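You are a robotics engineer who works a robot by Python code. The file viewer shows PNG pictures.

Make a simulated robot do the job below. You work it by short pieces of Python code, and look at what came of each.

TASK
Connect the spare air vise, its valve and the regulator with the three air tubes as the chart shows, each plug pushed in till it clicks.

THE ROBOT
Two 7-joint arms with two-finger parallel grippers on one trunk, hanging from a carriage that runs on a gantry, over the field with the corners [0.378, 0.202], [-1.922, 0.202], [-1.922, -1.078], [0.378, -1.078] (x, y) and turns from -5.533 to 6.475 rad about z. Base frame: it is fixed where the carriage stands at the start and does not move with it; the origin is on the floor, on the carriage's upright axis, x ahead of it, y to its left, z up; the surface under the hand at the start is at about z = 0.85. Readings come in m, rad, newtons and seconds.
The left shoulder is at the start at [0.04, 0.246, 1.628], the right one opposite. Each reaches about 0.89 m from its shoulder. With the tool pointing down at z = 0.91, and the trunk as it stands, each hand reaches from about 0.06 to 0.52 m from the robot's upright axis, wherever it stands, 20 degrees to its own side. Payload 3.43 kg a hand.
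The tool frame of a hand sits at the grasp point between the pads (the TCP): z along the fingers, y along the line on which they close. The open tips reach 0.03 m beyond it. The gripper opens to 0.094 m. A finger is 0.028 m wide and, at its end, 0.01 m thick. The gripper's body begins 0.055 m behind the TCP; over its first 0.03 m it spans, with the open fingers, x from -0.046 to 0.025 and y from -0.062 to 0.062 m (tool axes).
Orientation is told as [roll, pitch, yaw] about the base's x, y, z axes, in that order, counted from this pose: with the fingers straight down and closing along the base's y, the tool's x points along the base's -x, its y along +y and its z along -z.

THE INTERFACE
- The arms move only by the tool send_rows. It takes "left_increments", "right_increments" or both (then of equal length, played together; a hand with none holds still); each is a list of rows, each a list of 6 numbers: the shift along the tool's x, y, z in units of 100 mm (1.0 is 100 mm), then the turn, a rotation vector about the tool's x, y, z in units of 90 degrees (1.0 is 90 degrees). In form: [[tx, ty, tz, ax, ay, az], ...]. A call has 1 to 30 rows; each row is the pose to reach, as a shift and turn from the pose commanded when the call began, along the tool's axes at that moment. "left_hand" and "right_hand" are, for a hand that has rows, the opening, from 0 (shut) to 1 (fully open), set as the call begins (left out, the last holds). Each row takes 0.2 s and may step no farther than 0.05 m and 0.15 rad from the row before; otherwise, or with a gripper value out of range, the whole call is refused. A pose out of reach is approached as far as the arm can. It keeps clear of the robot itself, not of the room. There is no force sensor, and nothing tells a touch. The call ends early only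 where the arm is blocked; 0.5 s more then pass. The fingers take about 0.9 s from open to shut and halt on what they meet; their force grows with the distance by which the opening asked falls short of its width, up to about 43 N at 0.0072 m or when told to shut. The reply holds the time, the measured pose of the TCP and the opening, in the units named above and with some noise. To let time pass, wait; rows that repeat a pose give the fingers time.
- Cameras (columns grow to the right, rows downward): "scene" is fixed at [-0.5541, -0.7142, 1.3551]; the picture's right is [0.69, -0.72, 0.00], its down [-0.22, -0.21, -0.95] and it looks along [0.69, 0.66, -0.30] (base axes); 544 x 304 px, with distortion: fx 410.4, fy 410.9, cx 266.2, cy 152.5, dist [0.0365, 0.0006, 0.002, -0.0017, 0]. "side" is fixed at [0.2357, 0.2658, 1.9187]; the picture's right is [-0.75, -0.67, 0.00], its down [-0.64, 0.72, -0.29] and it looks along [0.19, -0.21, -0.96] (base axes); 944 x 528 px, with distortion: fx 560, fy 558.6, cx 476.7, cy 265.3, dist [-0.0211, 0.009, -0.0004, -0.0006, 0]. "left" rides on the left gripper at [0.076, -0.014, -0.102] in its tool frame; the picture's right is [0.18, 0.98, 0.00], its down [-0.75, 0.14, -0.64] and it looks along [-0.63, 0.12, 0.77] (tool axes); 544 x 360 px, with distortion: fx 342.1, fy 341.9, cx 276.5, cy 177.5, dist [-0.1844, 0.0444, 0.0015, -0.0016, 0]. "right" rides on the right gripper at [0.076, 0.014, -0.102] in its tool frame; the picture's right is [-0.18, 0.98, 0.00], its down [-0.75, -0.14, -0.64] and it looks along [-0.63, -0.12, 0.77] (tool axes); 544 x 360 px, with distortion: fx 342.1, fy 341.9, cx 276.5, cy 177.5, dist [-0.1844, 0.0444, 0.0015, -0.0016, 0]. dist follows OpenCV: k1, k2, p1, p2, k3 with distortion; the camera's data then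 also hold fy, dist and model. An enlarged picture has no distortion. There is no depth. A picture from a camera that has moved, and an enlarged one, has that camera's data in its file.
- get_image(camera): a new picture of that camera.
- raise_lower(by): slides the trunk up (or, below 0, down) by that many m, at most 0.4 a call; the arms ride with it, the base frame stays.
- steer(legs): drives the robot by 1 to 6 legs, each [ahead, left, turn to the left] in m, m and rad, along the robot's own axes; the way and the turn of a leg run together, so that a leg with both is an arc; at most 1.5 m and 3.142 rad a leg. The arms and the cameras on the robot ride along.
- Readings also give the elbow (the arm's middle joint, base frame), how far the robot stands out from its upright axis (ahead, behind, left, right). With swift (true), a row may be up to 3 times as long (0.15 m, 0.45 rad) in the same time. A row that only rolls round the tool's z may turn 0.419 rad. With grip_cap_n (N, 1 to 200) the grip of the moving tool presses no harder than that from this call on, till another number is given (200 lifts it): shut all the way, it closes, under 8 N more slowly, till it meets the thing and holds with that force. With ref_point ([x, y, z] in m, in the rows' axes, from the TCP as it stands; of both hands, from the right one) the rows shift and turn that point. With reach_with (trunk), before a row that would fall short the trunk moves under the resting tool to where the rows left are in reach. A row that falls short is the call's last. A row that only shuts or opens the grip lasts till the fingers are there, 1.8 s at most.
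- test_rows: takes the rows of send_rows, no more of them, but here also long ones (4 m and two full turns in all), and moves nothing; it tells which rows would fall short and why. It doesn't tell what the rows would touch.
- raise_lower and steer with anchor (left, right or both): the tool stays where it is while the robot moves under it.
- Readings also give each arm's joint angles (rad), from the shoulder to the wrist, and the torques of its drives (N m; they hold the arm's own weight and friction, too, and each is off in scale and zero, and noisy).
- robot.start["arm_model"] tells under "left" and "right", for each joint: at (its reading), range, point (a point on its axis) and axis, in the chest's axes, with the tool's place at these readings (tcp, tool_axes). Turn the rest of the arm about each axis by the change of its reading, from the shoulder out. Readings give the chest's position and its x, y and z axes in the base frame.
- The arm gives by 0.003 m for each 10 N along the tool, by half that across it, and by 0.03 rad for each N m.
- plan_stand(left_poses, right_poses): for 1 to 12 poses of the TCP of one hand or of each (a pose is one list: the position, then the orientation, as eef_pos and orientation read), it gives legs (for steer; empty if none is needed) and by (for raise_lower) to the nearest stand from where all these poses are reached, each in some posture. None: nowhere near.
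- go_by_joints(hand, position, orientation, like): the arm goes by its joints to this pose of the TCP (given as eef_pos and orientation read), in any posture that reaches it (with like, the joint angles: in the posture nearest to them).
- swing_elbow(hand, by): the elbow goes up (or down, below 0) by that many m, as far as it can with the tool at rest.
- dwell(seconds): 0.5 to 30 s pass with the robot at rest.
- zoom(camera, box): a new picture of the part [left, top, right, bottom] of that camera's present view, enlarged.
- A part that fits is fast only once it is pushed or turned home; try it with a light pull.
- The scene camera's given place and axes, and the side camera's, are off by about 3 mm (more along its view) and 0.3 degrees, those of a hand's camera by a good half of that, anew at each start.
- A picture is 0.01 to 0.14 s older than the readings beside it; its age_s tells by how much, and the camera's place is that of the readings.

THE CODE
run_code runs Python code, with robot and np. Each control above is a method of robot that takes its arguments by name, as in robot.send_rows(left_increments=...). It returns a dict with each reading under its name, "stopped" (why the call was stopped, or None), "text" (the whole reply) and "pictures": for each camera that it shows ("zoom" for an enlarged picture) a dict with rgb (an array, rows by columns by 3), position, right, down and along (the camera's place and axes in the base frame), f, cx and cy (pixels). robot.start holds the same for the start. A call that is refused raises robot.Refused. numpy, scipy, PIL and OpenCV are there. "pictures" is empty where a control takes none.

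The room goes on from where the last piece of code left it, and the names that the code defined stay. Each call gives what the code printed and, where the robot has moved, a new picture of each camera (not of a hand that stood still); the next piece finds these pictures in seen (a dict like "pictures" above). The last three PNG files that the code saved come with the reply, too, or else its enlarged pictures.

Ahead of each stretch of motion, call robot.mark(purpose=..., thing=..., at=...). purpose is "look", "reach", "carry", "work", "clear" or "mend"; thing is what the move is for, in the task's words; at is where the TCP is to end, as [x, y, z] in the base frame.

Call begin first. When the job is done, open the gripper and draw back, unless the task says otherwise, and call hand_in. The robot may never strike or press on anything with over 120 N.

Request:
begin()

```text
The code runs in /workdir/runs/start0.
time: 0.0
left_eef_pos: [0.5085, 0.2808, 1.1735]
left_orientation: [0.0, -0.002, 0.002]
left_width: 0.0938
left_joint angles: [0.272, -0.058, 0.244, 1.545, -0.494, -1.826, 0.26]
left_joint torques: [20.73, 0.75, -0.79, 6.78, -0.09, -0.07, -0.27]
left_elbow: [0.1593, 0.2353, 1.3093]
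right_eef_pos: [0.4948, -0.1596, 1.1424]
right_orientation: [0.0, -0.001, 0.0]
right_width: 0.0941
right_joint angles: [0.208, -0.033, -0.202, 1.527, 0.054, -1.737, 0.15]
right_joint torques: [12.67, -2.39, 0.53, 9.5, -0.21, -0.05, 0.15]
right_elbow: [0.1384, -0.2276, 1.3042]
trunk travel left (down, up): [-0.781, 0.0]
robot x, y, heading: [-0.0016, -0.001, -0.002]
stands out: [0.556, 0.094, 0.348, 0.305]
chest position: [0.0011, -0.0008, 1.6293]
chest axes: [[1.0, 0.0, 0.0], [0.0, 1.0, 0.0], [0.0, 0.0, 1.0]]
at 0 s; pictures: scene, right, left, side
```

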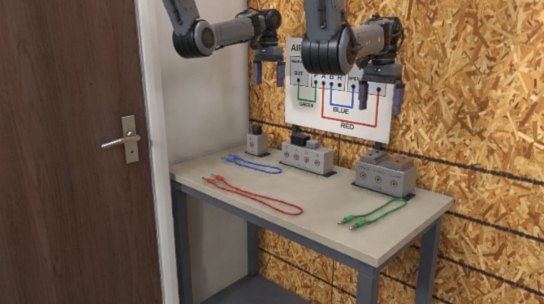

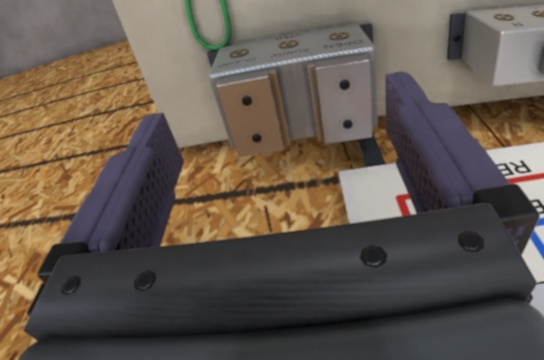

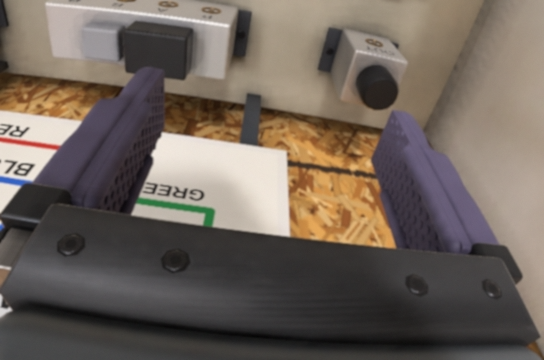

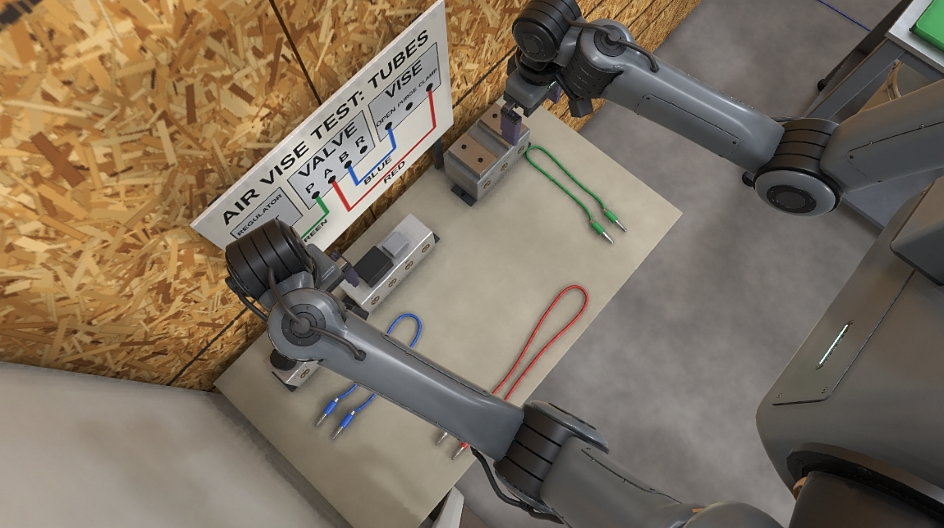

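```python
import pprint
print(robot.start.keys())
pprint.pprint(robot.start['arm_model'])
for k,p in robot.start['pictures'].items():
    print(k,{a:b for a,b in p.items() if a!='rgb'})
z1=robot.zoom(camera='scene',box=[275,25,415,145])
z2=robot.zoom(camera='scene',box=[230,110,430,220])
z3=robot.zoom(camera='side',box=[180,0,480,280])
```

```text
dict_keys(['stopped', 'text', 'time', 'left_eef_pos', 'left_orientation', 'left_width', 'left_joint angles', 'left_joint torques', 'left_elbow', 'right_eef_pos', 'right_orientation', 'right_width', 'right_joint angles', 'right_joint torques', 'right_elbow', 'trunk travel left (down, up)', 'robot x, y, heading', 'stands out', 'chest position', 'chest axes', 'pictures', 'arm_model'])
{'left': {'at': [0.27314,
                 -0.05812,
                 0.2447,
                 1.54374,
                 -0.49428,
                 -1.82596,
                 0.25918],
          'axis': [[0.0, -1.0, 0.0],
                   [0.9629, 0.0, 0.2698],
                   [-0.2693, 0.0581, 0.9613],
                   [0.2181, -0.9686, 0.1197],
                   [-0.2438, 0.0646, 0.9677],
                   [-0.2563, -0.9666, 0.0],
                   [0.0001, 0.0, 1.0]],
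          'point': [[0.04, 0.1732, 0.0],
                    [0.04, 0.2462, 0.0],
                    [0.0674, 0.2403, -0.0977],
                    [0.1606, 0.2341, -0.3179],
                    [0.4357, 0.3, -0.2853],
                    [0.5088, 0.2806, -0.2656],
                    [0.5088, 0.2806, -0.3206]],
          'range': [[-1.15192, 2.96706],
                    [-0.40143, 2.56563],
                    [-2.56563, 2.56563],
                    [0.03491, 2.51327],
                    [-1.46608, 1.46608],
                    [-2.00713, 2.00713],
                    [-3.00197, 3.00197]],
          'slides': [False, False, False, False, False, False, False],
          'tcp': [0.5088, 0.2806, -0.4556],
          'tool_axes': [[-1.0, -0.0001, 0.0001],
                        [-0.0001, 1.0, 0.0],
                        [-0.0001, 0.0, -1.0]]},
 'right': {'at': [0.20752,
                  -0.03316,
                  -0.20228,
                  1.52734,
                  0.05463,
                  -1.7373,
                  0.1508],
           'axis': [[0.0, -1.0, 0.0],
                    [-0.9786, 0.0, -0.206],
                    [0.2058, 0.0332, -0.978],
                    [0.2033, -0.9791, 0.0096],
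                    [0.1641, 0.0244, -0.9861],
                    [0.1503, -0.9886, 0.0006],
                    [0.0002, -0.0005, -1.0]],
           'point': [[0.04, -0.1732, 0.0],
                     [0.04, -0.2462, 0.0],
                     [0.0609, -0.2428, -0.0994],
                     [0.1397, -0.2287, -0.3248],
                     [0.418, -0.1707, -0.3088],
                     [0.4942, -0.1591, -0.2958],
                     [0.4942, -0.1592, -0.3508]],
           'range': [[-1.15192, 2.96706],
                     [-0.40143, 2.56563],
                     [-2.56563, 2.56563],
                     [0.03491, 2.51327],
                     [-1.46608, 1.46608],
                     [-2.00713, 2.00713],
                     [-3.00197, 3.00197]],
           'slides': [False, False, False, False, False, False, False],
           'tcp': [0.4943, -0.1592, -0.4858],
           'tool_axes': [[-1.0, -0.0001, -0.0002],
                         [-0.0001, 1.0, -0.0005],
                         [0.0002, -0.0005, -1.0]]}}
scene {'position': array([-0.5541, -0.7142,  1.3551]), 'right': array([ 0.6905, -0.7233,  0.    ]), 'down': array([-0.2183, -0.2084, -0.9534]), 'along': array([ 0.6896,  0.6583, -0.3018]), 'f': 410.4, 'cx': 266.2, 'cy': 152.5, 'fy': 410.9, 'dist': array([ 0.0365,  0.0006,  0.002 , -0.0017,  0.    ]), 'model': 'radial', 'age_s': 0.032}
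right {'position': array([ 0.4175, -0.1447,  1.2467]), 'right': array([ 0.1849,  0.9827, -0.0018]), 'down': array([ 0.7546, -0.1408,  0.6409]), 'along': array([ 0.6296, -0.1198, -0.7676]), 'f': 342.1, 'cx': 276.5, 'cy': 177.5, 'fy': 341.9, 'dist': array([-0.1844,  0.0444,  0.0015, -0.0016,  0.    ]), 'model': 'radial', 'age_s': 0.016}
left {'position': array([0.4324, 0.2654, 1.2726]), 'right': array([-0.1852,  0.9827,  0.0011]), 'down': array([0.7537, 0.1413, 0.6419]), 'along': array([ 0.6306,  0.1197, -0.7668]), 'f': 342.1, 'cx': 276.5, 'cy': 177.5, 'fy': 341.9, 'dist': array([-0.1844,  0.0444,  0.0015, -0.0016,  0.    ]), 'model': 'radial', 'age_s': 0.025}
side {'position': array([0.2357, 0.2658, 1.9187]), 'right': array([-0.7469, -0.665 ,  0.    ]), 'down': array([-0.6372,  0.7157, -0.2859]), 'along': array([ 0.1901, -0.2135, -0.9583]), 'f': 560.0, 'cx': 476.7, 'cy': 265.3, 'fy': 558.6, 'dist': array([-0.0211,  0.009 , -0.0004, -0.0006,  0.    ]), 'model': 'radial', 'age_s': 0.038}
at 0 s; pictures: 002_zoom.png, 003_zoom.png, 004_zoom.png
```

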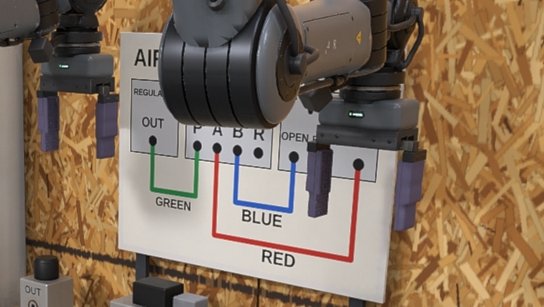

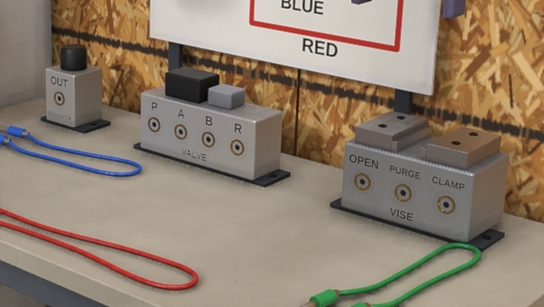

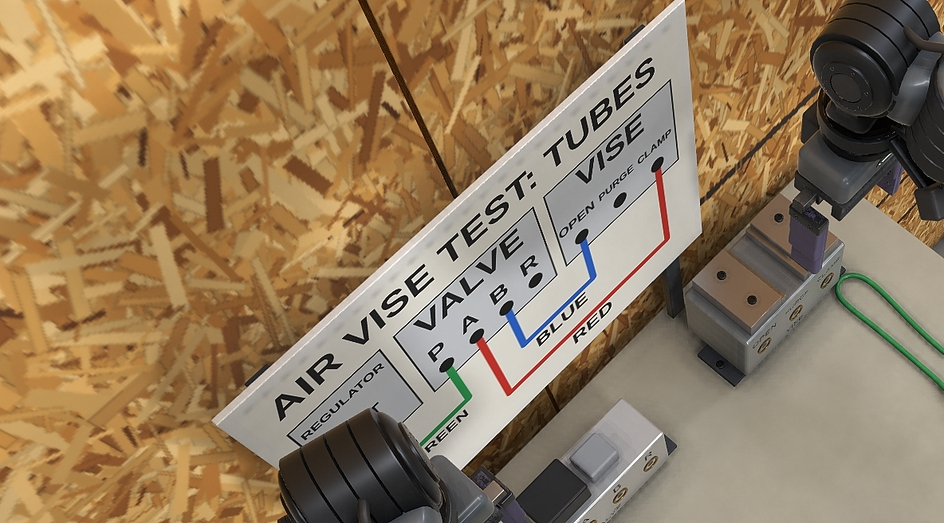

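```python
import cv2, os
from PIL import Image
S0=robot.start['pictures']
Z={}
def zm(name,cam,box):
    r=robot.zoom(camera=cam,box=box); Z[name]=r['pictures']['zoom']; 
    print(name,{a:b for a,b in Z[name].items() if a!='rgb'},Z[name]['rgb'].shape)
    return Z[name]
zm('side_g','side',[520,135,680,255])
zm('side_b','side',[265,335,445,455])
zm('side_r','side',[400,370,560,480])
```

```text
side_g {'position': array([0.2357, 0.2658, 1.9187]), 'right': array([-0.7469, -0.665 ,  0.    ]), 'down': array([-0.6372,  0.7157, -0.2859]), 'along': array([ 0.1901, -0.2135, -0.9583]), 'f': 2425.1, 'cx': -64.0, 'cy': 567.8, 'age_s': 0.038} (523, 944, 3)
side_b {'position': array([0.2357, 0.2658, 1.9187]), 'right': array([-0.7469, -0.665 ,  0.    ]), 'down': array([-0.6372,  0.7157, -0.2859]), 'along': array([ 0.1901, -0.2135, -0.9583]), 'f': 2416.9, 'cx': 999.0, 'cy': -301.9, 'age_s': 0.038} (523, 944, 3)
side_r {'position': array([0.2357, 0.2658, 1.9187]), 'right': array([-0.7469, -0.665 ,  0.    ]), 'down': array([-0.6372,  0.7157, -0.2859]), 'along': array([ 0.1901, -0.2135, -0.9583]), 'f': 2637.1, 'cx': 456.0, 'cy': -494.8, 'age_s': 0.038} (523, 944, 3)
at 0 s; pictures: 005_zoom.png, 006_zoom.png, 007_zoom.png
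```

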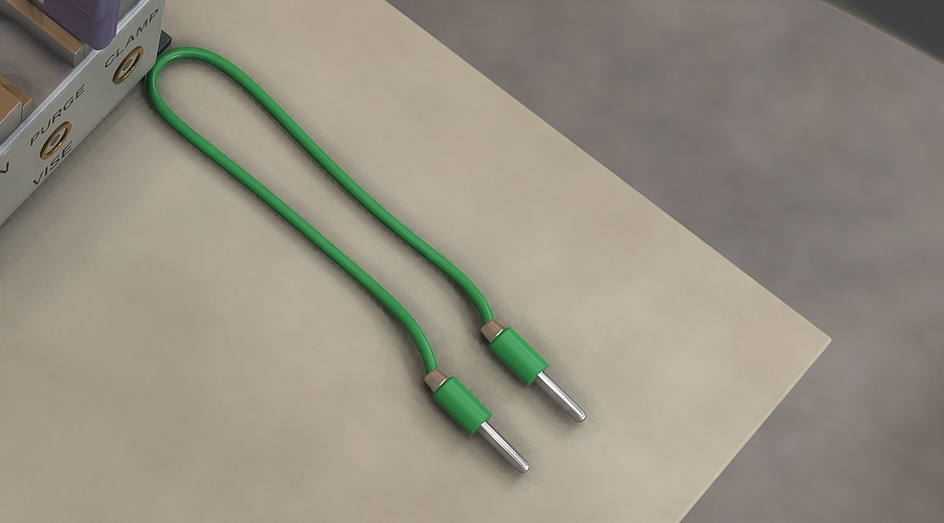

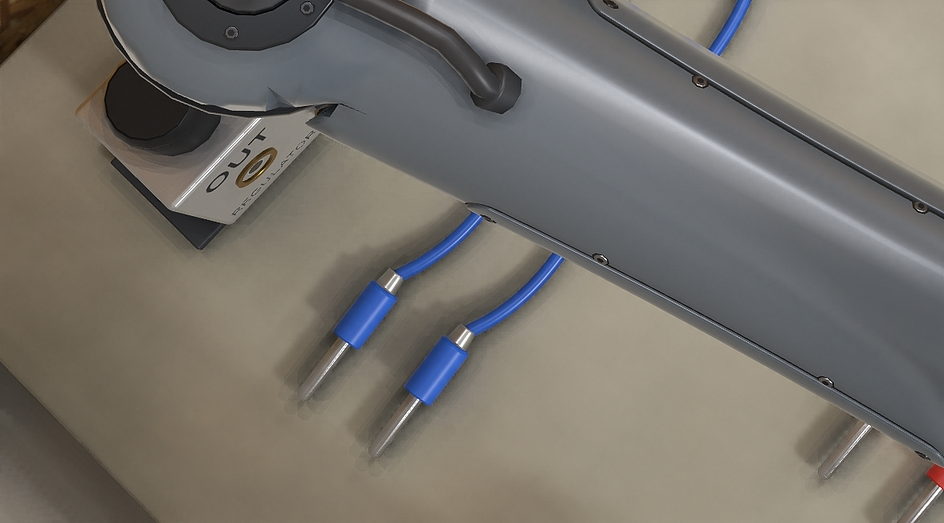

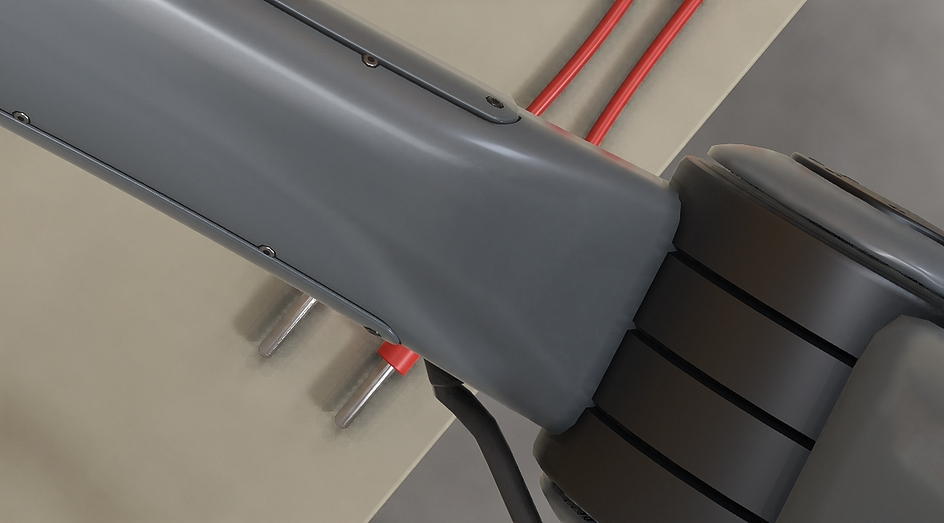

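```python
zm('sc_g','scene',[325,190,415,240])
zm('sc_b','scene',[210,135,300,185])
zm('sc_r','scene',[190,160,280,210])
```

```text
sc_g {'position': array([-0.5541, -0.7142,  1.3551]), 'right': array([ 0.6905, -0.7233,  0.    ]), 'down': array([-0.2183, -0.2084, -0.9534]), 'along': array([ 0.6896,  0.6583, -0.3018]), 'f': 2492.6, 'cx': -356.3, 'cy': -223.9, 'age_s': 0.032} (307, 544, 3)
sc_b {'position': array([-0.5541, -0.7142,  1.3551]), 'right': array([ 0.6905, -0.7233,  0.    ]), 'down': array([-0.2183, -0.2084, -0.9534]), 'along': array([ 0.6896,  0.6583, -0.3018]), 'f': 2481.4, 'cx': 339.4, 'cy': 108.2, 'age_s': 0.032} (307, 544, 3)
sc_r {'position': array([-0.5541, -0.7142,  1.3551]), 'right': array([ 0.6905, -0.7233,  0.    ]), 'down': array([-0.2183, -0.2084, -0.9534]), 'along': array([ 0.6896,  0.6583, -0.3018]), 'f': 2483.6, 'cx': 460.1, 'cy': -42.6, 'age_s': 0.032} (307, 544, 3)
at 0 s; pictures: 008_zoom.png, 009_zoom.png, 010_zoom.png
```

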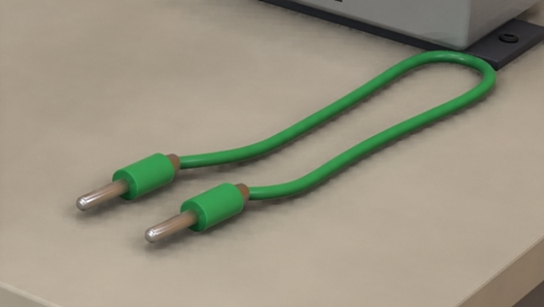

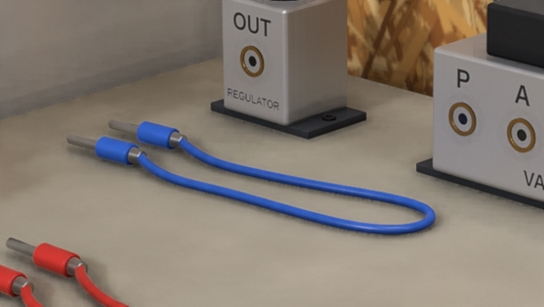

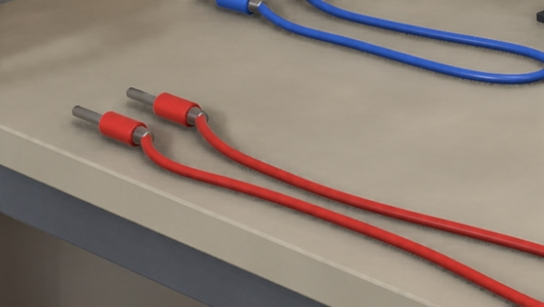

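```python
zm('sc_valve','scene',[265,130,355,180])
zm('sc_vise','scene',[340,150,430,200])
zm('sc_reg','scene',[220,120,310,170])
```

```text
sc_valve {'position': array([-0.5541, -0.7142,  1.3551]), 'right': array([ 0.6905, -0.7233,  0.    ]), 'down': array([-0.2183, -0.2084, -0.9534]), 'along': array([ 0.6896,  0.6583, -0.3018]), 'f': 2481.4, 'cx': 7.3, 'cy': 138.5, 'age_s': 0.032} (307, 544, 3)
sc_vise {'position': array([-0.5541, -0.7142,  1.3551]), 'right': array([ 0.6905, -0.7233,  0.    ]), 'down': array([-0.2183, -0.2084, -0.9534]), 'along': array([ 0.6896,  0.6583, -0.3018]), 'f': 2494.9, 'cx': -448.2, 'cy': 17.5, 'age_s': 0.032} (307, 544, 3)
sc_reg {'position': array([-0.5541, -0.7142,  1.3551]), 'right': array([ 0.6905, -0.7233,  0.    ]), 'down': array([-0.2183, -0.2084, -0.9534]), 'along': array([ 0.6896,  0.6583, -0.3018]), 'f': 2483.6, 'cx': 279.0, 'cy': 198.8, 'age_s': 0.032} (307, 544, 3)
at 0 s; pictures: 011_zoom.png, 012_zoom.png, 013_zoom.png
```

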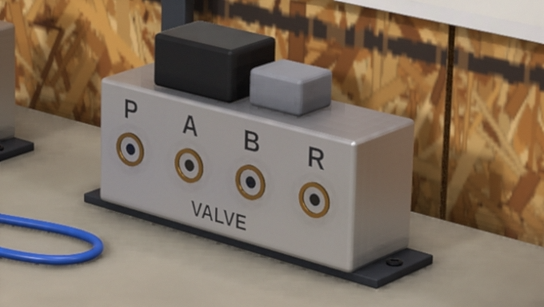

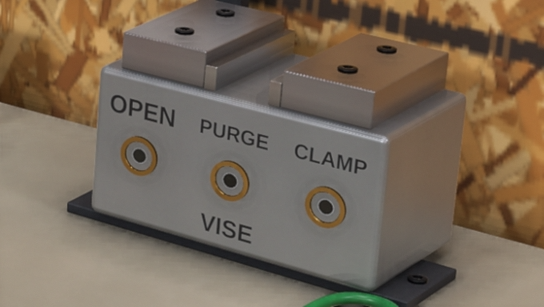

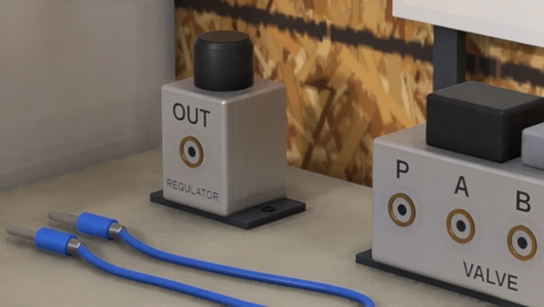

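```python
zm('side_valve','side',[320,220,480,310])
zm('side_vise','side',[420,120,580,210])
zm('side_reg','side',[220,320,380,410])
```

```text
side_valve {'position': array([0.2357, 0.2658, 1.9187]), 'right': array([-0.7469, -0.665 ,  0.    ]), 'down': array([-0.6372,  0.7157, -0.2859]), 'along': array([ 0.1901, -0.2135, -0.9583]), 'f': 3239.4, 'cx': 916.2, 'cy': 263.1, 'age_s': 0.038} (523, 944, 3)
side_vise {'position': array([0.2357, 0.2658, 1.9187]), 'right': array([-0.7469, -0.665 ,  0.    ]), 'down': array([-0.6372,  0.7157, -0.2859]), 'along': array([ 0.1901, -0.2135, -0.9583]), 'f': 3236.5, 'cx': 336.6, 'cy': 843.4, 'age_s': 0.038} (523, 944, 3)
side_reg {'position': array([0.2357, 0.2658, 1.9187]), 'right': array([-0.7469, -0.665 ,  0.    ]), 'down': array([-0.6372,  0.7157, -0.2859]), 'along': array([ 0.1901, -0.2135, -0.9583]), 'f': 3218.8, 'cx': 1491.0, 'cy': -315.5, 'age_s': 0.038} (523, 944, 3)
at 0 s; pictures: 014_zoom.png, 015_zoom.png, 016_zoom.png
```

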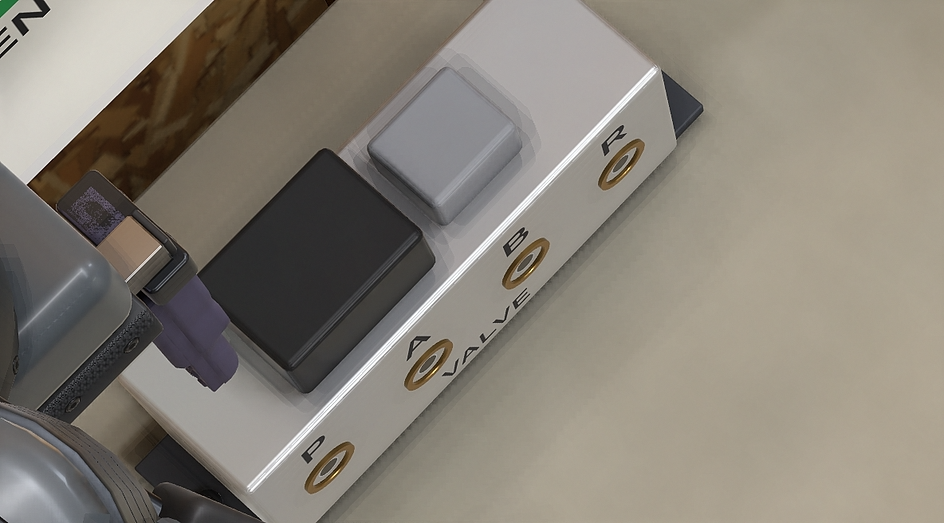

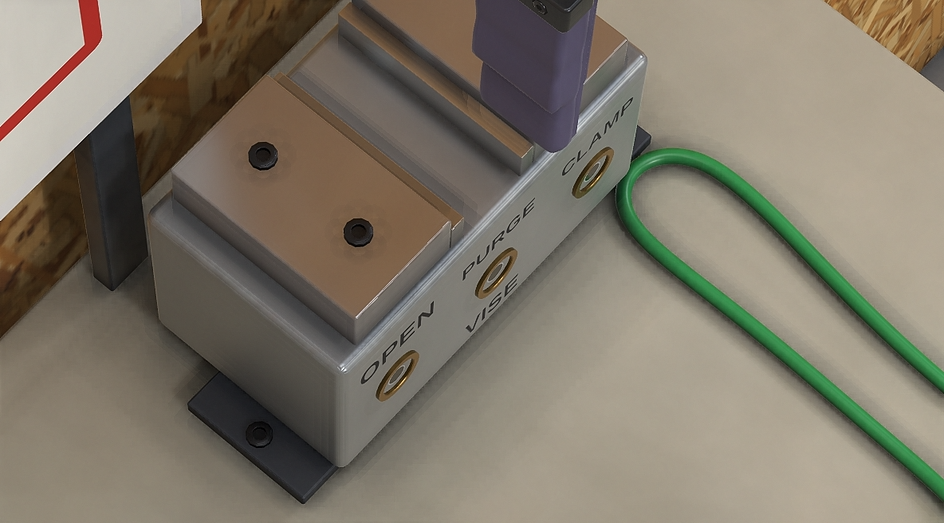

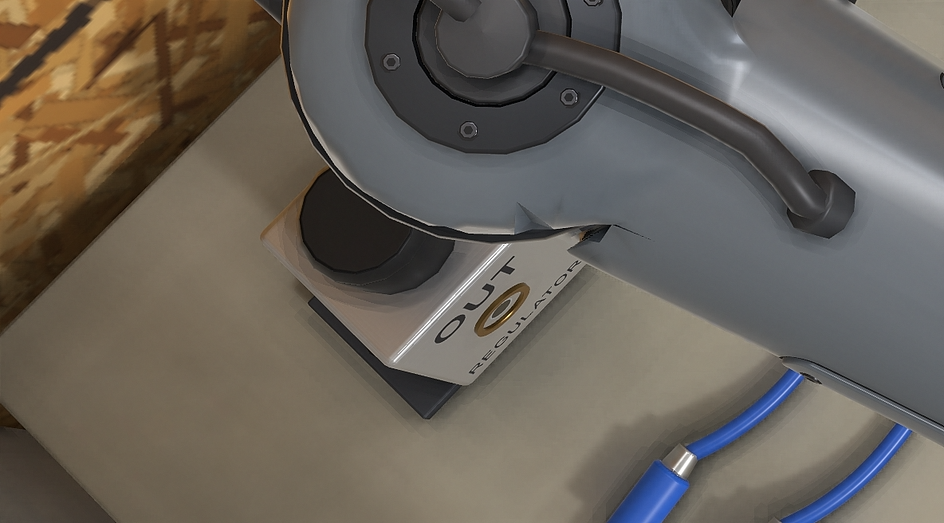

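```python
np.set_printoptions(precision=4,suppress=True,linewidth=150)
def ray(p,uv):
    u,v=uv
    if 'dist' in p and p.get('dist') is not None:
        K=np.array([[p['f'],0,p['cx']],[0,p.get('fy',p['f']),p['cy']],[0,0,1.]])
        n=cv2.undistortPointsIter(np.array([[[u,v]]],float),K,np.array(p['dist'],float),None,None,(3,100,1e-9))[0,0]
    else:
        n=np.array([(u-p['cx'])/p['f'],(v-p['cy'])/p['f']])
    d=n[0]*np.array(p['right'])+n[1]*np.array(p['down'])+np.array(p['along'])
    return np.array(p['position'],float),d/np.linalg.norm(d)
def proj(p,X):
    X=np.array(X,float)-p['position']
    c=np.array([X@p['right'],X@p['down'],X@p['along']])
    if 'dist' in p and p.get('dist') is not None:
        K=np.array([[p['f'],0,p['cx']],[0,p.get('fy',p['f']),p['cy']],[0,0,1.]])
        return cv2.projectPoints(c[None],np.zeros(3),np.zeros(3),K,np.array(p['dist'],float))[0][0,0]
    return np.array([p['cx']+p['f']*c[0]/c[2],p['cy']+p['f']*c[1]/c[2]])
def tri(*obs):
    A=np.zeros((3,3));b=np.zeros(3);rs=[]
    for p,uv in obs:
        o,d=ray(p,uv);M=np.eye(3)-np.outer(d,d);A+=M;b+=M@o;rs.append((o,d))
    X=np.linalg.solve(A,b)
    return X,[round(float(np.linalg.norm(np.cross(X-o,d))),4) for o,d in rs]
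def onz(p,uv,z):
    o,d=ray(p,uv);return o+d*(z-o[2])/d[2]
def onpl(p,uv,P0,n):
    o,d=ray(p,uv);return o+d*((np.array(P0)-o)@n)/(d@n)
obs={
'OUT':(('sc_reg',(191.5,152)),('side_reg',(502,309))),
'P':(('sc_valve',(130.5,149)),('side_valve',(330,467))),
'A':(('sc_valve',(189.5,165)),('side_valve',(429,364.5))),
'B':(('sc_valve',(251,182)),('side_valve',(526,263.5))),
'R':(('sc_valve',(314.5,200)),('side_valve',(622,164))),
'OPEN':(('sc_vise',(139.5,155.5)),('side_vise',(397.5,375.5))),
'PURGE':(('sc_vise',(230.5,181)),('side_vise',(495.5,272.5))),
'CLAMP':(('sc_vise',(325.5,207)),('side_vise',(592,172))),
'g1tip':(('sc_g',(79,205)),('side_g',(527,470))),
'g2tip':(('sc_g',(147,237)),('side_g',(584,419))),
'g1back':(('sc_g',(178,162)),('side_g',(432,374))),
'g2back':(('sc_g',(247,193)),('side_g',(488,324))),
'b1tip':(('sc_b',(109,124)),('side_b',(302,399))),
'b2tip':(('sc_b',(67,139)),('side_b',(372,456))),
'b1back':(('sc_b',(181,141)),('side_b',(396,272))),
'b2back':(('sc_b',(140,157)),('side_b',(466,328))),
'r1tip':(('sc_r',(127,92)),('side_r',(262,355))),
'r2tip':(('sc_r',(73,110)),('side_r',(339,426))),
}
T={}
for k,o in obs.items():
    X,e=tri(*[(Z[n],uv) for n,uv in o]);T[k]=X;print(k,X,e)
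```

```text
OUT [0.5324 0.3984 0.8955] [0.0026, 0.0026]
P [0.5325 0.217  0.8966] [0.0023, 0.0023]
A [0.5326 0.1711 0.8969] [0.0021, 0.0021]
B [0.5328 0.1251 0.8969] [0.002, 0.002]
R [0.5327 0.0791 0.8969] [0.0021, 0.0021]
OPEN [ 0.5331 -0.0996  0.8975] [0.0018, 0.0018]
PURGE [ 0.5335 -0.1516  0.8973] [0.0018, 0.0018]
CLAMP [ 0.5336 -0.2033  0.8976] [0.0018, 0.0018]
g1tip [ 0.2723 -0.1856  0.8582] [0.0019, 0.0019]
g2tip [ 0.2677 -0.2228  0.8584] [0.0021, 0.0021]
g1back [ 0.3351 -0.1942  0.8587] [0.001, 0.001]
g2back [ 0.331  -0.2315  0.8582] [0.0011, 0.0011]
b1tip [0.4588 0.457  0.8566] [0.0026, 0.0026]
b2tip [0.4202 0.4535 0.8562] [0.0027, 0.0027]
b1back [0.4659 0.3945 0.8577] [0.0034, 0.0034]
b2back [0.4272 0.3909 0.8571] [0.0032, 0.0032]
r1tip [0.2738 0.3342 0.8562] [0.0026, 0.0026]
r2tip [0.2345 0.3335 0.8564] [0.0024, 0.0024]
at 0 s; pictures: none, as the robot has not moved
```

```python
sd,sc=S0['side'],S0['scene']
print('table corners side',[onz(sd,uv,0.85) for uv in [(683,212),(214,384),(503,96),(420,526)]])
print('table corners scene',[onz(sc,uv,0.85) for uv in [(377,262),(453,197),(170,166),(247,142)]])
print('chart TR',tri((sd,(444,0)),(sc,(397,32))))
print('chart BR',tri((sd,(453,120)),(sc,(389,143))))
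print('chart TL',tri((sd,(191,224)),(sc,(286,37))))
print('valve top R front',tri((Z['sc_valve'],(354,143)),(Z['side_valve'],(657,66))))
print('sol top',tri((Z['sc_valve'],(231,52)),(Z['side_valve'],(424,235))))
print('vise screw',tri((Z['sc_vise'],(184,31)),(Z['side_vise'],(358,231))))
print('knob',tri((Z['sc_reg'],(223,37)),(Z['side_reg'],(355,218))))
print('green loop',onz(Z['side_g'],(165,55),0.853),'blue loop',onz(sd,(410,315),0.853),'red loop',onz(sd,(580,288),0.853))
zm('sc_wall','scene',[120,0,330,220]);
```

```text
table corners side [array([ 0.2069, -0.3401,  0.85  ]), array([0.6612, 0.5307, 0.85  ]), array([ 0.6629, -0.3008,  0.85  ]), array([0.2036, 0.4514, 0.85  ])]
table corners scene [array([ 0.1908, -0.3417,  0.85  ]), array([ 0.6696, -0.3282,  0.85  ]), array([0.2366, 0.5306, 0.85  ]), array([0.6527, 0.5556, 0.85  ])]
chart TR (array([ 0.6294, -0.1139,  1.3233]), [0.0056, 0.0056])
chart BR (array([ 0.6424, -0.1235,  0.9859]), [0.0033, 0.0033])
chart TL (array([0.6381, 0.3172, 1.3049]), [0.0042, 0.0042])
valve top R front (array([0.5353, 0.0549, 0.9358]), [0.0026, 0.0026])
sol top (array([0.5414, 0.1493, 0.9688]), [0.002, 0.002])
vise screw (array([ 0.5578, -0.1063,  0.9613]), [0.0023, 0.0023])
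knob (array([0.5632, 0.3997, 0.967 ]), [0.0024, 0.0024])
green loop [ 0.5376 -0.2418  0.853 ] blue loop [0.4766 0.1894 0.853 ] red loop [ 0.2645 -0.0717  0.853 ]
sc_wall {'position': array([-0.5541, -0.7142,  1.3551]), 'right': array([ 0.6905, -0.7233,  0.    ]), 'down': array([-0.2183, -0.2084, -0.9534]), 'along': array([ 0.6896,  0.6583, -0.3018]), 'f': 575.4, 'cx': 328.9, 'cy': 212.9, 'age_s': 0.032} (307, 544, 3)
at 0 s; pictures: 017_zoom.png
```

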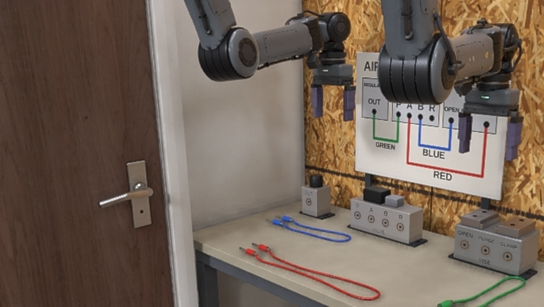

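```python
from scipy.spatial.transform import Rotation as Rot, Slerp
from scipy.optimize import least_squares
R0=np.diag([-1.,1,-1])
def Rof(rpy): return Rot.from_euler('xyz',rpy).as_matrix()@R0
def rpyof(R): return Rot.from_matrix(R@R0).as_euler('xyz')
AM=robot.start['arm_model']
def fk(h,q,chest=np.zeros(3),Rc=np.eye(3)):
    m=AM[h];R=np.eye(3);t=np.zeros(3);pts=[]
    for i in range(7):
        a=np.array(m['axis'][i]);a=a/np.linalg.norm(a);p=np.array(m['point'][i])
        pts.append(chest+Rc@(R@p+t))
        Ri=Rot.from_rotvec(a*(q[i]-m['at'][i])).as_matrix()
        t=R@(p-Ri@p)+t;R=R@Ri
    return chest+Rc@(R@np.array(m['tcp'])+t),Rc@R@np.array(m['tool_axes']).T,np.array(pts)
def ik(h,P,R,chest,q0,Rc=np.eye(3),w=0.003):
    rg=np.array(AM[h]['range'])
    def f(q):
        p,r,_=fk(h,q,chest,Rc)
        return np.r_[p-P,0.2*Rot.from_matrix(r@R.T).as_rotvec(),w*(q-q0)[:6]]
    s=least_squares(f,np.clip(q0,rg[:,0]+.03,rg[:,1]-.03),bounds=(rg[:,0]+.02,rg[:,1]-.02))
    return s.x,np.linalg.norm(f(s.x)[:6])
poses={'b1':[0.464,0.413,0.883,0,0,np.radians(96.5)],'OPEN':[0.52,-0.1,0.922,0,0,0],'B':[0.52,0.125,0.922,0,0,0],
'g1':[0.317,-0.192,0.883,0,0,np.radians(172)],'P':[0.52,0.217,0.922,0,0,0],'OUT':[0.52,0.398,0.922,0,0,0],
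'r1':[0.274,0.29,0.883,0,0,np.radians(90)],'r2':[0.235,0.29,0.883,0,0,np.radians(90)],'CLAMP':[0.52,-0.203,0.922,0,0,0],'g2':[0.35,-0.19,0.883,0,0,np.radians(-140)]}
r=robot.plan_stand(left_poses=list(poses.values()));print(r['text'])
q0=np.array(AM['left']['at'])
for ch in [(0.0,0,1.40),(0.08,0.0,1.43),(0.08,-0.05,1.43),(0.12,-0.05,1.46)]:
    print(ch)
    for k,p in poses.items():
        qq=q0.copy();qq[6]=np.clip(p[5],-2.5,2.5)
        if k=='g1': qq[6]=-2
        q,e=ik('left',np.array(p[:3]),Rof(p[3:]),np.array(ch),qq)
        print('  ',k,q.round(2),round(e,4),fk('left',q,np.array(ch))[2][3].round(2))
```

```text
legs: [[0.15, -0.15, 0.0]]
by: -0.2
(0.0, 0, 1.4)
   b1 [ 0.2   0.06  0.47  1.45 -0.44 -1.66  1.65] 0.0 [0.13 0.28 1.07]
   OPEN [ 0.59 -0.34 -0.48  0.86 -0.36 -1.54  0.94] 0.0001 [0.24 0.12 1.16]
   B [ 0.32 -0.12 -0.08  1.38 -0.55 -1.73  0.66] 0.0 [0.18 0.2  1.09]
   g1 [ 0.26 -0.33 -0.88  1.15 -0.55 -1.57 -1.81] 0.0001 [0.14 0.11 1.1 ]
   P [ 0.29 -0.06  0.1   1.44 -0.53 -1.75  0.44] 0.0 [0.17 0.23 1.08]
   OUT [ 0.35  0.08  0.4   1.36 -0.43 -1.72  0.02] 0.0 [0.18 0.29 1.09]
   r1 [-0.4  -0.21  0.37  2.08 -0.57 -1.64  1.72] 0.0 [-0.06  0.19  1.08]
   r2 [-0.51 -0.25  0.39  2.15 -0.58 -1.59  1.69] 0.0001 [-0.1   0.17  1.1 ]
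   CLAMP [ 0.77 -0.38 -0.74  0.65 -0.76 -1.18  1.55] 0.0433 [0.27 0.1  1.19]
   g2 [ 0.32 -0.36 -0.84  1.07 -0.49 -1.54 -1.06] 0.0001 [0.16 0.11 1.11]
(0.08, 0.0, 1.43)
   b1 [-0.   -0.02  0.56  1.62 -0.46 -1.61  1.58] 0.0 [0.15 0.25 1.09]
   OPEN [ 0.37 -0.27 -0.59  1.13 -0.51 -1.59  1.14] 0.0001 [0.26 0.14 1.14]
   B [ 0.09 -0.1  -0.11  1.6  -0.62 -1.72  0.73] 0.0 [0.18 0.21 1.1 ]
   g1 [ 0.16 -0.26 -1.06  1.24 -0.56 -1.53 -1.65] 0.0001 [0.19 0.13 1.12]
   P [ 0.05 -0.08  0.11  1.66 -0.57 -1.73  0.47] 0.0 [0.17 0.22 1.09]
   OUT [ 0.13  0.    0.49  1.58 -0.45 -1.71 -0.04] 0.0 [0.19 0.26 1.1 ]
   r1 [-0.64 -0.18  0.36  2.12 -0.61 -1.44  1.78] 0.0001 [-0.06  0.2   1.14]
   r2 [-0.76 -0.19  0.36  2.17 -0.6  -1.37  1.77] 0.0001 [-0.09  0.19  1.17]
   CLAMP [ 0.58 -0.38 -0.79  0.8  -0.7  -1.32  1.54] 0.0228 [0.31 0.1  1.19]
   g2 [ 0.2  -0.28 -1.    1.18 -0.52 -1.52 -0.9 ] 0.0001 [0.2  0.13 1.12]
(0.08, -0.05, 1.43)
   b1 [ 0.05  0.02  0.65  1.54 -0.43 -1.6   1.46] 0.0 [0.16 0.22 1.09]
   OPEN [ 0.29 -0.2  -0.49  1.28 -0.58 -1.64  1.1 ] 0.0 [0.24 0.11 1.12]
   B [ 0.06 -0.09  0.01  1.64 -0.6  -1.73  0.59] 0.0 [0.17 0.17 1.09]
   g1 [ 0.09 -0.14 -0.98  1.41 -0.65 -1.58 -1.64] 0.0001 [0.17 0.12 1.1 ]
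   P [ 0.05 -0.07  0.22  1.67 -0.54 -1.72  0.32] 0.0 [0.17 0.18 1.09]
   OUT [ 0.17  0.05  0.57  1.51 -0.42 -1.69 -0.16] 0.0 [0.2  0.23 1.1 ]
   r1 [-0.52 -0.33  0.6   2.1  -0.53 -1.48  1.42] 0.0001 [-0.02  0.1   1.13]
   r2 [-0.56 -0.38  0.72  2.13 -0.84 -1.42  1.61] 0.0003 [-0.03  0.09  1.14]
   CLAMP [ 0.46 -0.36 -0.66  0.94 -0.39 -1.51  1.14] 0.0001 [0.28 0.06 1.16]
   g2 [ 0.13 -0.17 -0.92  1.36 -0.62 -1.57 -0.89] 0.0001 [0.18 0.12 1.11]
(0.12, -0.05, 1.46)
   b1 [-0.04 -0.    0.69  1.56 -0.43 -1.52  1.43] 0.0 [0.17 0.21 1.12]
   OPEN [ 0.21 -0.15 -0.58  1.33 -0.58 -1.58  1.17] 0.0001 [0.25 0.13 1.14]
   B [-0.05 -0.04 -0.03  1.68 -0.62 -1.64  0.65] 0.0 [0.17 0.18 1.12]
   g1 [ 0.09 -0.09 -1.12  1.39 -0.57 -1.5  -1.59] 0.0001 [0.2  0.14 1.13]
   P [-0.07 -0.05  0.21  1.71 -0.56 -1.64  0.35] 0.0 [0.17 0.18 1.12]
   OUT [ 0.07  0.02  0.61  1.55 -0.43 -1.63 -0.18] 0.0 [0.21 0.22 1.12]
   r1 [-0.63 -0.31  0.59  2.05 -0.52 -1.33  1.43] 0.0001 [-0.01  0.11  1.18]
   r2 [-0.69 -0.38  0.65  2.08 -0.57 -1.27  1.39] 0.0001 [-0.03  0.09  1.2 ]
   CLAMP [ 0.38 -0.32 -0.75  1.   -0.4  -1.48  1.2 ] 0.0001 [0.3  0.07 1.18]
   g2 [ 0.11 -0.11 -1.05  1.35 -0.54 -1.49 -0.85] 0.0001 [0.21 0.13 1.13]
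at 0 s; pictures: scene, side
```

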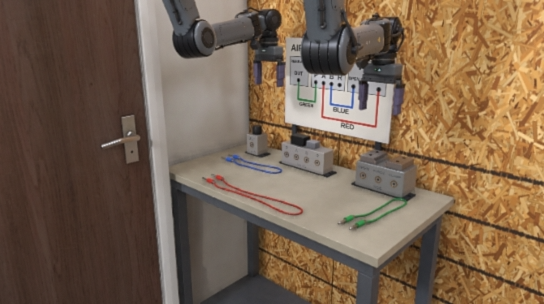

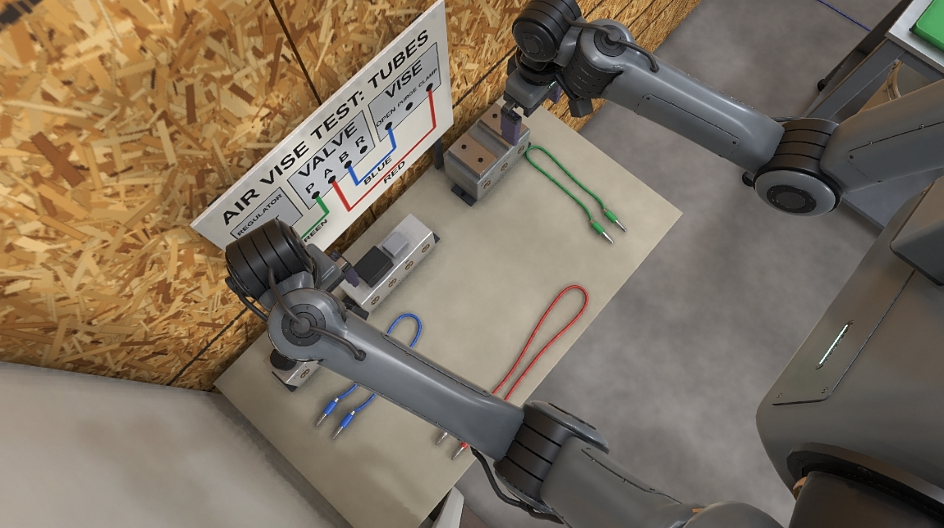

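```python
def Rz(a): return Rot.from_euler('z',a).as_matrix()
for ch,hd in [((0.035,-0.08,1.43),-0.35),((0.035,-0.08,1.45),-0.35),((0.02,-0.06,1.44),-0.42)]:
    print(ch,hd,'right hand',np.array(ch)+Rz(hd)@np.array(AM['right']['tcp']))
    for k,p in poses.items():
        qq=q0.copy();qq[6]=np.clip(p[5],-2.5,2.5)
        if k=='g1': qq[6]=-2
        q,e=ik('left',np.array(p[:3]),Rof(p[3:]),np.array(ch),qq,Rz(hd))
        print('  ',k,q.round(2),round(e,4),fk('left',q,np.array(ch),Rz(hd))[2][3].round(2))
print([onz(sd,uv,z) for uv in [(905,30),(890,40)] for z in (0.7,0.85)])
for k,p in seen.items(): print(k,p['position'])
```

```text
(0.035, -0.08, 1.43) -0.35 right hand [ 0.4447 -0.399   0.9442]
   b1 [ 0.04  0.06  1.15  1.53 -0.31 -1.6   1.2 ] 0.0 [0.2  0.17 1.09]
   OPEN [ 0.14 -0.09 -0.06  1.54 -0.59 -1.71  1.01] 0.0 [0.22 0.08 1.1 ]
   B [-0.04 -0.1   0.47  1.79 -0.48 -1.73  0.34] 0.0 [0.17 0.11 1.09]
   g1 [-0.05 -0.   -0.6   1.65 -0.72 -1.62 -1.62] 0.0001 [0.16 0.12 1.09]
   P [-0.   -0.08  0.7   1.77 -0.4  -1.73  0.05] 0.0 [0.18 0.12 1.09]
   OUT [ 0.11  0.13  1.05  1.52 -0.3  -1.69 -0.4 ] 0.0 [0.23 0.18 1.1 ]
   r1 [-0.21 -0.38  1.39  1.99 -1.45 -1.43  1.97] 0.0055 [0.06 0.07 1.11]
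   r2 [-0.73 -0.11  0.9   2.04 -1.37 -1.07  2.48] 0.0001 [-0.05  0.2   1.16]
   CLAMP [ 0.32 -0.13 -0.27  1.28 -0.54 -1.64  1.19] 0.0 [0.27 0.04 1.12]
   g2 [-0.01 -0.02 -0.53  1.6  -0.69 -1.61 -0.88] 0.0001 [0.17 0.11 1.09]
(0.035, -0.08, 1.45) -0.35 right hand [ 0.4447 -0.399   0.9642]
   b1 [ 0.02  0.07  1.13  1.47 -0.34 -1.54  1.24] 0.0 [0.19 0.18 1.11]
   OPEN [ 0.14 -0.05 -0.09  1.49 -0.58 -1.65  1.02] 0.0 [0.22 0.09 1.12]
   B [-0.05 -0.08  0.46  1.73 -0.49 -1.67  0.38] 0.0 [0.16 0.12 1.11]
   g1 [-0.02  0.03 -0.65  1.59 -0.66 -1.55 -1.62] 0.0001 [0.17 0.12 1.11]
   P [-0.02 -0.06  0.69  1.71 -0.42 -1.67  0.08] 0.0 [0.17 0.13 1.11]
   OUT [ 0.1   0.13  1.04  1.46 -0.32 -1.63 -0.37] 0.0 [0.23 0.19 1.12]
   r1 [-0.28 -0.38  1.3   1.95 -1.22 -1.39  1.82] 0.0003 [0.05 0.07 1.13]
   r2 [-0.62 -0.24  1.01  1.98 -1.27 -1.15  2.18] 0.0002 [-0.03  0.15  1.17]
   CLAMP [ 0.33 -0.11 -0.31  1.23 -0.5  -1.57  1.17] 0.0 [0.27 0.05 1.14]
   g2 [ 0.01  0.01 -0.58  1.55 -0.63 -1.55 -0.88] 0.0001 [0.18 0.11 1.11]
(0.02, -0.06, 1.44) -0.42 right hand [ 0.4064 -0.4069  0.9542]
   b1 [ 0.02  0.04  1.19  1.53 -0.32 -1.57  1.23] 0.0001 [0.19 0.18 1.1 ]
   OPEN [ 0.16 -0.06 -0.03  1.49 -0.57 -1.67  1.03] 0.0 [0.23 0.09 1.11]
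   B [-0.04 -0.09  0.5   1.76 -0.47 -1.7   0.38] 0.0 [0.16 0.13 1.1 ]
   g1 [-0.01 -0.   -0.57  1.59 -0.67 -1.58 -1.62] 0.0001 [0.17 0.12 1.1 ]
   P [-0.01 -0.08  0.73  1.75 -0.4  -1.7   0.08] 0.0 [0.17 0.14 1.1 ]
   OUT [ 0.09  0.12  1.09  1.52 -0.3  -1.67 -0.38] 0.0 [0.23 0.19 1.11]
   r1 [-0.25 -0.38  1.37  1.97 -1.44 -1.4   2.05] 0.0005 [0.05 0.09 1.12]
   r2 [-0.7  -0.21  0.95  2.03 -1.29 -1.11  2.36] 0.0001 [-0.05  0.19  1.17]
   CLAMP [ 0.35 -0.11 -0.25  1.22 -0.5  -1.6   1.18] 0.0 [0.27 0.05 1.14]
   g2 [ 0.02 -0.02 -0.51  1.55 -0.64 -1.58 -0.87] 0.0001 [0.18 0.11 1.1 ]
[array([ 0.0655, -1.2393,  0.7   ]), array([ 0.0864, -1.0541,  0.85  ]), array([ 0.0794, -1.1846,  0.7   ]), array([ 0.0986, -1.0061,  0.85  ])]
scene [-0.5541 -0.7142  1.3551]
right [ 0.4175 -0.1447  1.2467]
left [0.4324 0.2654 1.2726]
side [0.2357 0.2658 1.9187]
at 0 s; pictures: none, as the robot has not moved
```

```python
rg=np.array(AM['left']['range'])
def ikm(P,R,ch,Rc,qq):
    def f(q):
        p,r,_=fk('left',q,ch,Rc)
        m=np.minimum(q-rg[:,0],rg[:,1]-q)
        return np.r_[p-P,0.2*Rot.from_matrix(r@R.T).as_rotvec(),0.01*np.maximum(0,0.5-m)]
    s=least_squares(f,qq,bounds=(rg[:,0],rg[:,1]),max_nfev=60)
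    return s.x,np.linalg.norm(f(s.x)[:6])
for ch,hd in [((-0.03,-0.02,1.41),-0.35),((-0.04,-0.01,1.41),-0.45),((0.0,-0.03,1.42),-0.2),((0.06,-0.08,1.43),0)]:
    print(ch,hd,'right hand',np.array(ch)+Rz(hd)@np.array(AM['right']['tcp']))
    for k,p in poses.items():
        qq=q0.copy();qq[6]=np.clip(p[5],-2.5,2.5)
        if k=='g1': qq[6]=-2
        q,e=ikm(np.array(p[:3]),Rof(p[3:]),np.array(ch),Rz(hd),qq)
        print('  ',k,q.round(2),round(e,4),fk('left',q,np.array(ch),Rz(hd))[2][3].round(2),np.minimum(q-rg[:,0],rg[:,1]-q).min().round(2))
```

```text
(-0.03, -0.02, 1.41) -0.35 right hand [ 0.3797 -0.339   0.9242]
   b1 [ 0.06  0.09  0.84  1.54  0.15 -1.65  1.04] 0.0001 [0.15 0.23 1.08] 0.36
   OPEN [ 0.38 -0.1  -0.28  1.27  0.17 -1.66  0.47] 0.0001 [0.22 0.11 1.11] 0.3
   B [ 0.12  0.06  0.1   1.62  0.25 -1.75 -0.  ] 0.0001 [0.17 0.19 1.08] 0.25
   g1 [ 0.13 -0.11 -0.72  1.46  0.15 -1.63 -2.35] 0.0001 [0.14 0.12 1.08] 0.3
   P [ 0.09  0.07  0.33  1.64  0.19 -1.76 -0.17] 0.0001 [0.16 0.21 1.08] 0.25
   OUT [ 0.17  0.17  0.77  1.48 -0.   -1.72 -0.44] 0.0001 [0.19 0.24 1.09] 0.29
   r1 [-0.47 -0.17  0.39  2.08  1.05 -1.6   0.45] 0.0003 [-0.04  0.2   1.1 ] 0.23
   r2 [-0.51 -0.3   0.46  2.14  1.09 -1.55  0.29] 0.0006 [-0.06  0.16  1.11] 0.1
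   CLAMP [ 0.84 -0.15 -0.45  0.59 -0.99 -1.28  1.74] 0.0001 [0.32 0.05 1.21] 0.26
   g2 [ 0.18 -0.13 -0.63  1.41  0.04 -1.62 -1.49] 0.0001 [0.15 0.11 1.09] 0.27
(-0.04, -0.01, 1.41) -0.45 right hand [ 0.3358 -0.3684  0.9242]
   b1 [ 0.04  0.08  0.93  1.56  0.24 -1.65  0.96] 0.0001 [0.15 0.23 1.08] 0.35
   OPEN [ 0.37 -0.05 -0.25  1.3   0.41 -1.68  0.29] 0.0001 [0.23 0.11 1.11] 0.33
   B [ 0.08  0.06  0.21  1.66  0.23 -1.76  0.01] 0.0001 [0.17 0.19 1.08] 0.25
   g1 [ 0.12 -0.08 -0.66  1.49  0.23 -1.64 -2.39] 0.0001 [0.14 0.12 1.08] 0.32
   P [ 0.05  0.07  0.44  1.68  0.2  -1.76 -0.19] 0.0001 [0.16 0.21 1.07] 0.25
   OUT [ 0.13  0.17  0.89  1.52 -0.   -1.73 -0.45] 0.0001 [0.2  0.24 1.09] 0.28
   r1 [-0.46 -0.25  0.51  2.1   1.07 -1.59  0.39] 0.0004 [-0.04  0.19  1.1 ] 0.15
   r2 [-0.46 -0.39  0.6   2.15  1.12 -1.54  0.21] 0.0007 [-0.05  0.15  1.11] 0.01
   CLAMP [ 0.77 -0.08 -0.32  0.7  -1.   -1.37  1.72] 0.0 [0.32 0.05 1.19] 0.33
   g2 [ 0.16 -0.1  -0.57  1.44  0.14 -1.63 -1.55] 0.0001 [0.15 0.11 1.08] 0.3
(0.0, -0.03, 1.42) -0.2 right hand [ 0.4528 -0.2842  0.9342]
   b1 [ 0.15  0.13  0.88  1.4  -0.97 -1.61  1.96] 0.0001 [0.17 0.25 1.09] 0.39
   OPEN [ 0.51 -0.14 -0.25  1.04 -1.   -1.57  1.49] 0.0001 [0.26 0.11 1.14] 0.26
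   B [ 0.15  0.04 -0.09  1.57  0.37 -1.73 -0.08] 0.0001 [0.17 0.2  1.09] 0.28
   g1 [ 0.13 -0.14 -0.83  1.41 -0.04 -1.6  -2.21] 0.0001 [0.14 0.12 1.09] 0.26
   P [ 0.11  0.06  0.15  1.6   0.28 -1.73 -0.23] 0.0001 [0.16 0.21 1.09] 0.28
   OUT [ 0.2   0.14  0.61  1.45 -0.   -1.69 -0.42] 0.0001 [0.19 0.25 1.1 ] 0.31
   r1 [-0.46 -0.14  0.27  2.05  1.02 -1.57  0.44] 0.0003 [-0.04  0.19  1.11] 0.26
   r2 [-0.4  -0.4   0.9   2.1  -1.13 -1.48  1.94] 0.0032 [-0.04  0.12  1.12] 0.0
   CLAMP [ 0.81 -0.28 -0.55  0.55 -0.85 -1.28  1.6 ] 0.0002 [0.31 0.05 1.22] 0.13
   g2 [ 0.18 -0.17 -0.74  1.34 -0.17 -1.59 -1.32] 0.0001 [0.15 0.11 1.1 ] 0.23
(0.06, -0.08, 1.43) 0 right hand [ 0.5543 -0.2392  0.9442]
   b1 [ 0.17  0.16  0.72  1.33 -0.97 -1.56  1.92] 0.0 [0.18 0.24 1.11] 0.45
   OPEN [ 0.27 -0.17 -0.55  1.33  0.04 -1.64  0.53] 0.0001 [0.21 0.09 1.12] 0.24
   B [ 0.11  0.03 -0.22  1.6   0.42 -1.71 -0.2 ] 0.0001 [0.17 0.17 1.1 ] 0.3
   g1 [ 0.04 -0.06 -1.03  1.52  0.03 -1.6  -2.28] 0.0001 [0.13 0.12 1.09] 0.34
   P [ 0.1   0.05  0.01  1.6   0.37 -1.71 -0.39] 0.0001 [0.16 0.18 1.1 ] 0.3
   OUT [ 0.23  0.12  0.49  1.4  -0.01 -1.66 -0.5 ] 0.0001 [0.2  0.22 1.11] 0.35
   r1 [-0.32 -0.32  0.83  2.01 -0.98 -1.54  1.67] 0.0005 [0.02 0.08 1.11] 0.08
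   r2 [-0.38 -0.39  0.91  2.06 -1.01 -1.49  1.62] 0.0006 [-0.    0.06  1.12] 0.01
   CLAMP [ 0.64 -0.31 -0.66  0.77 -0.98 -1.37  1.67] 0.0002 [0.31 0.04 1.19] 0.09
   g2 [ 0.07 -0.1  -0.95  1.46 -0.03 -1.59 -1.46] 0.0001 [0.14 0.11 1.1 ] 0.3
at 0 s; pictures: none, as the robot has not moved
```

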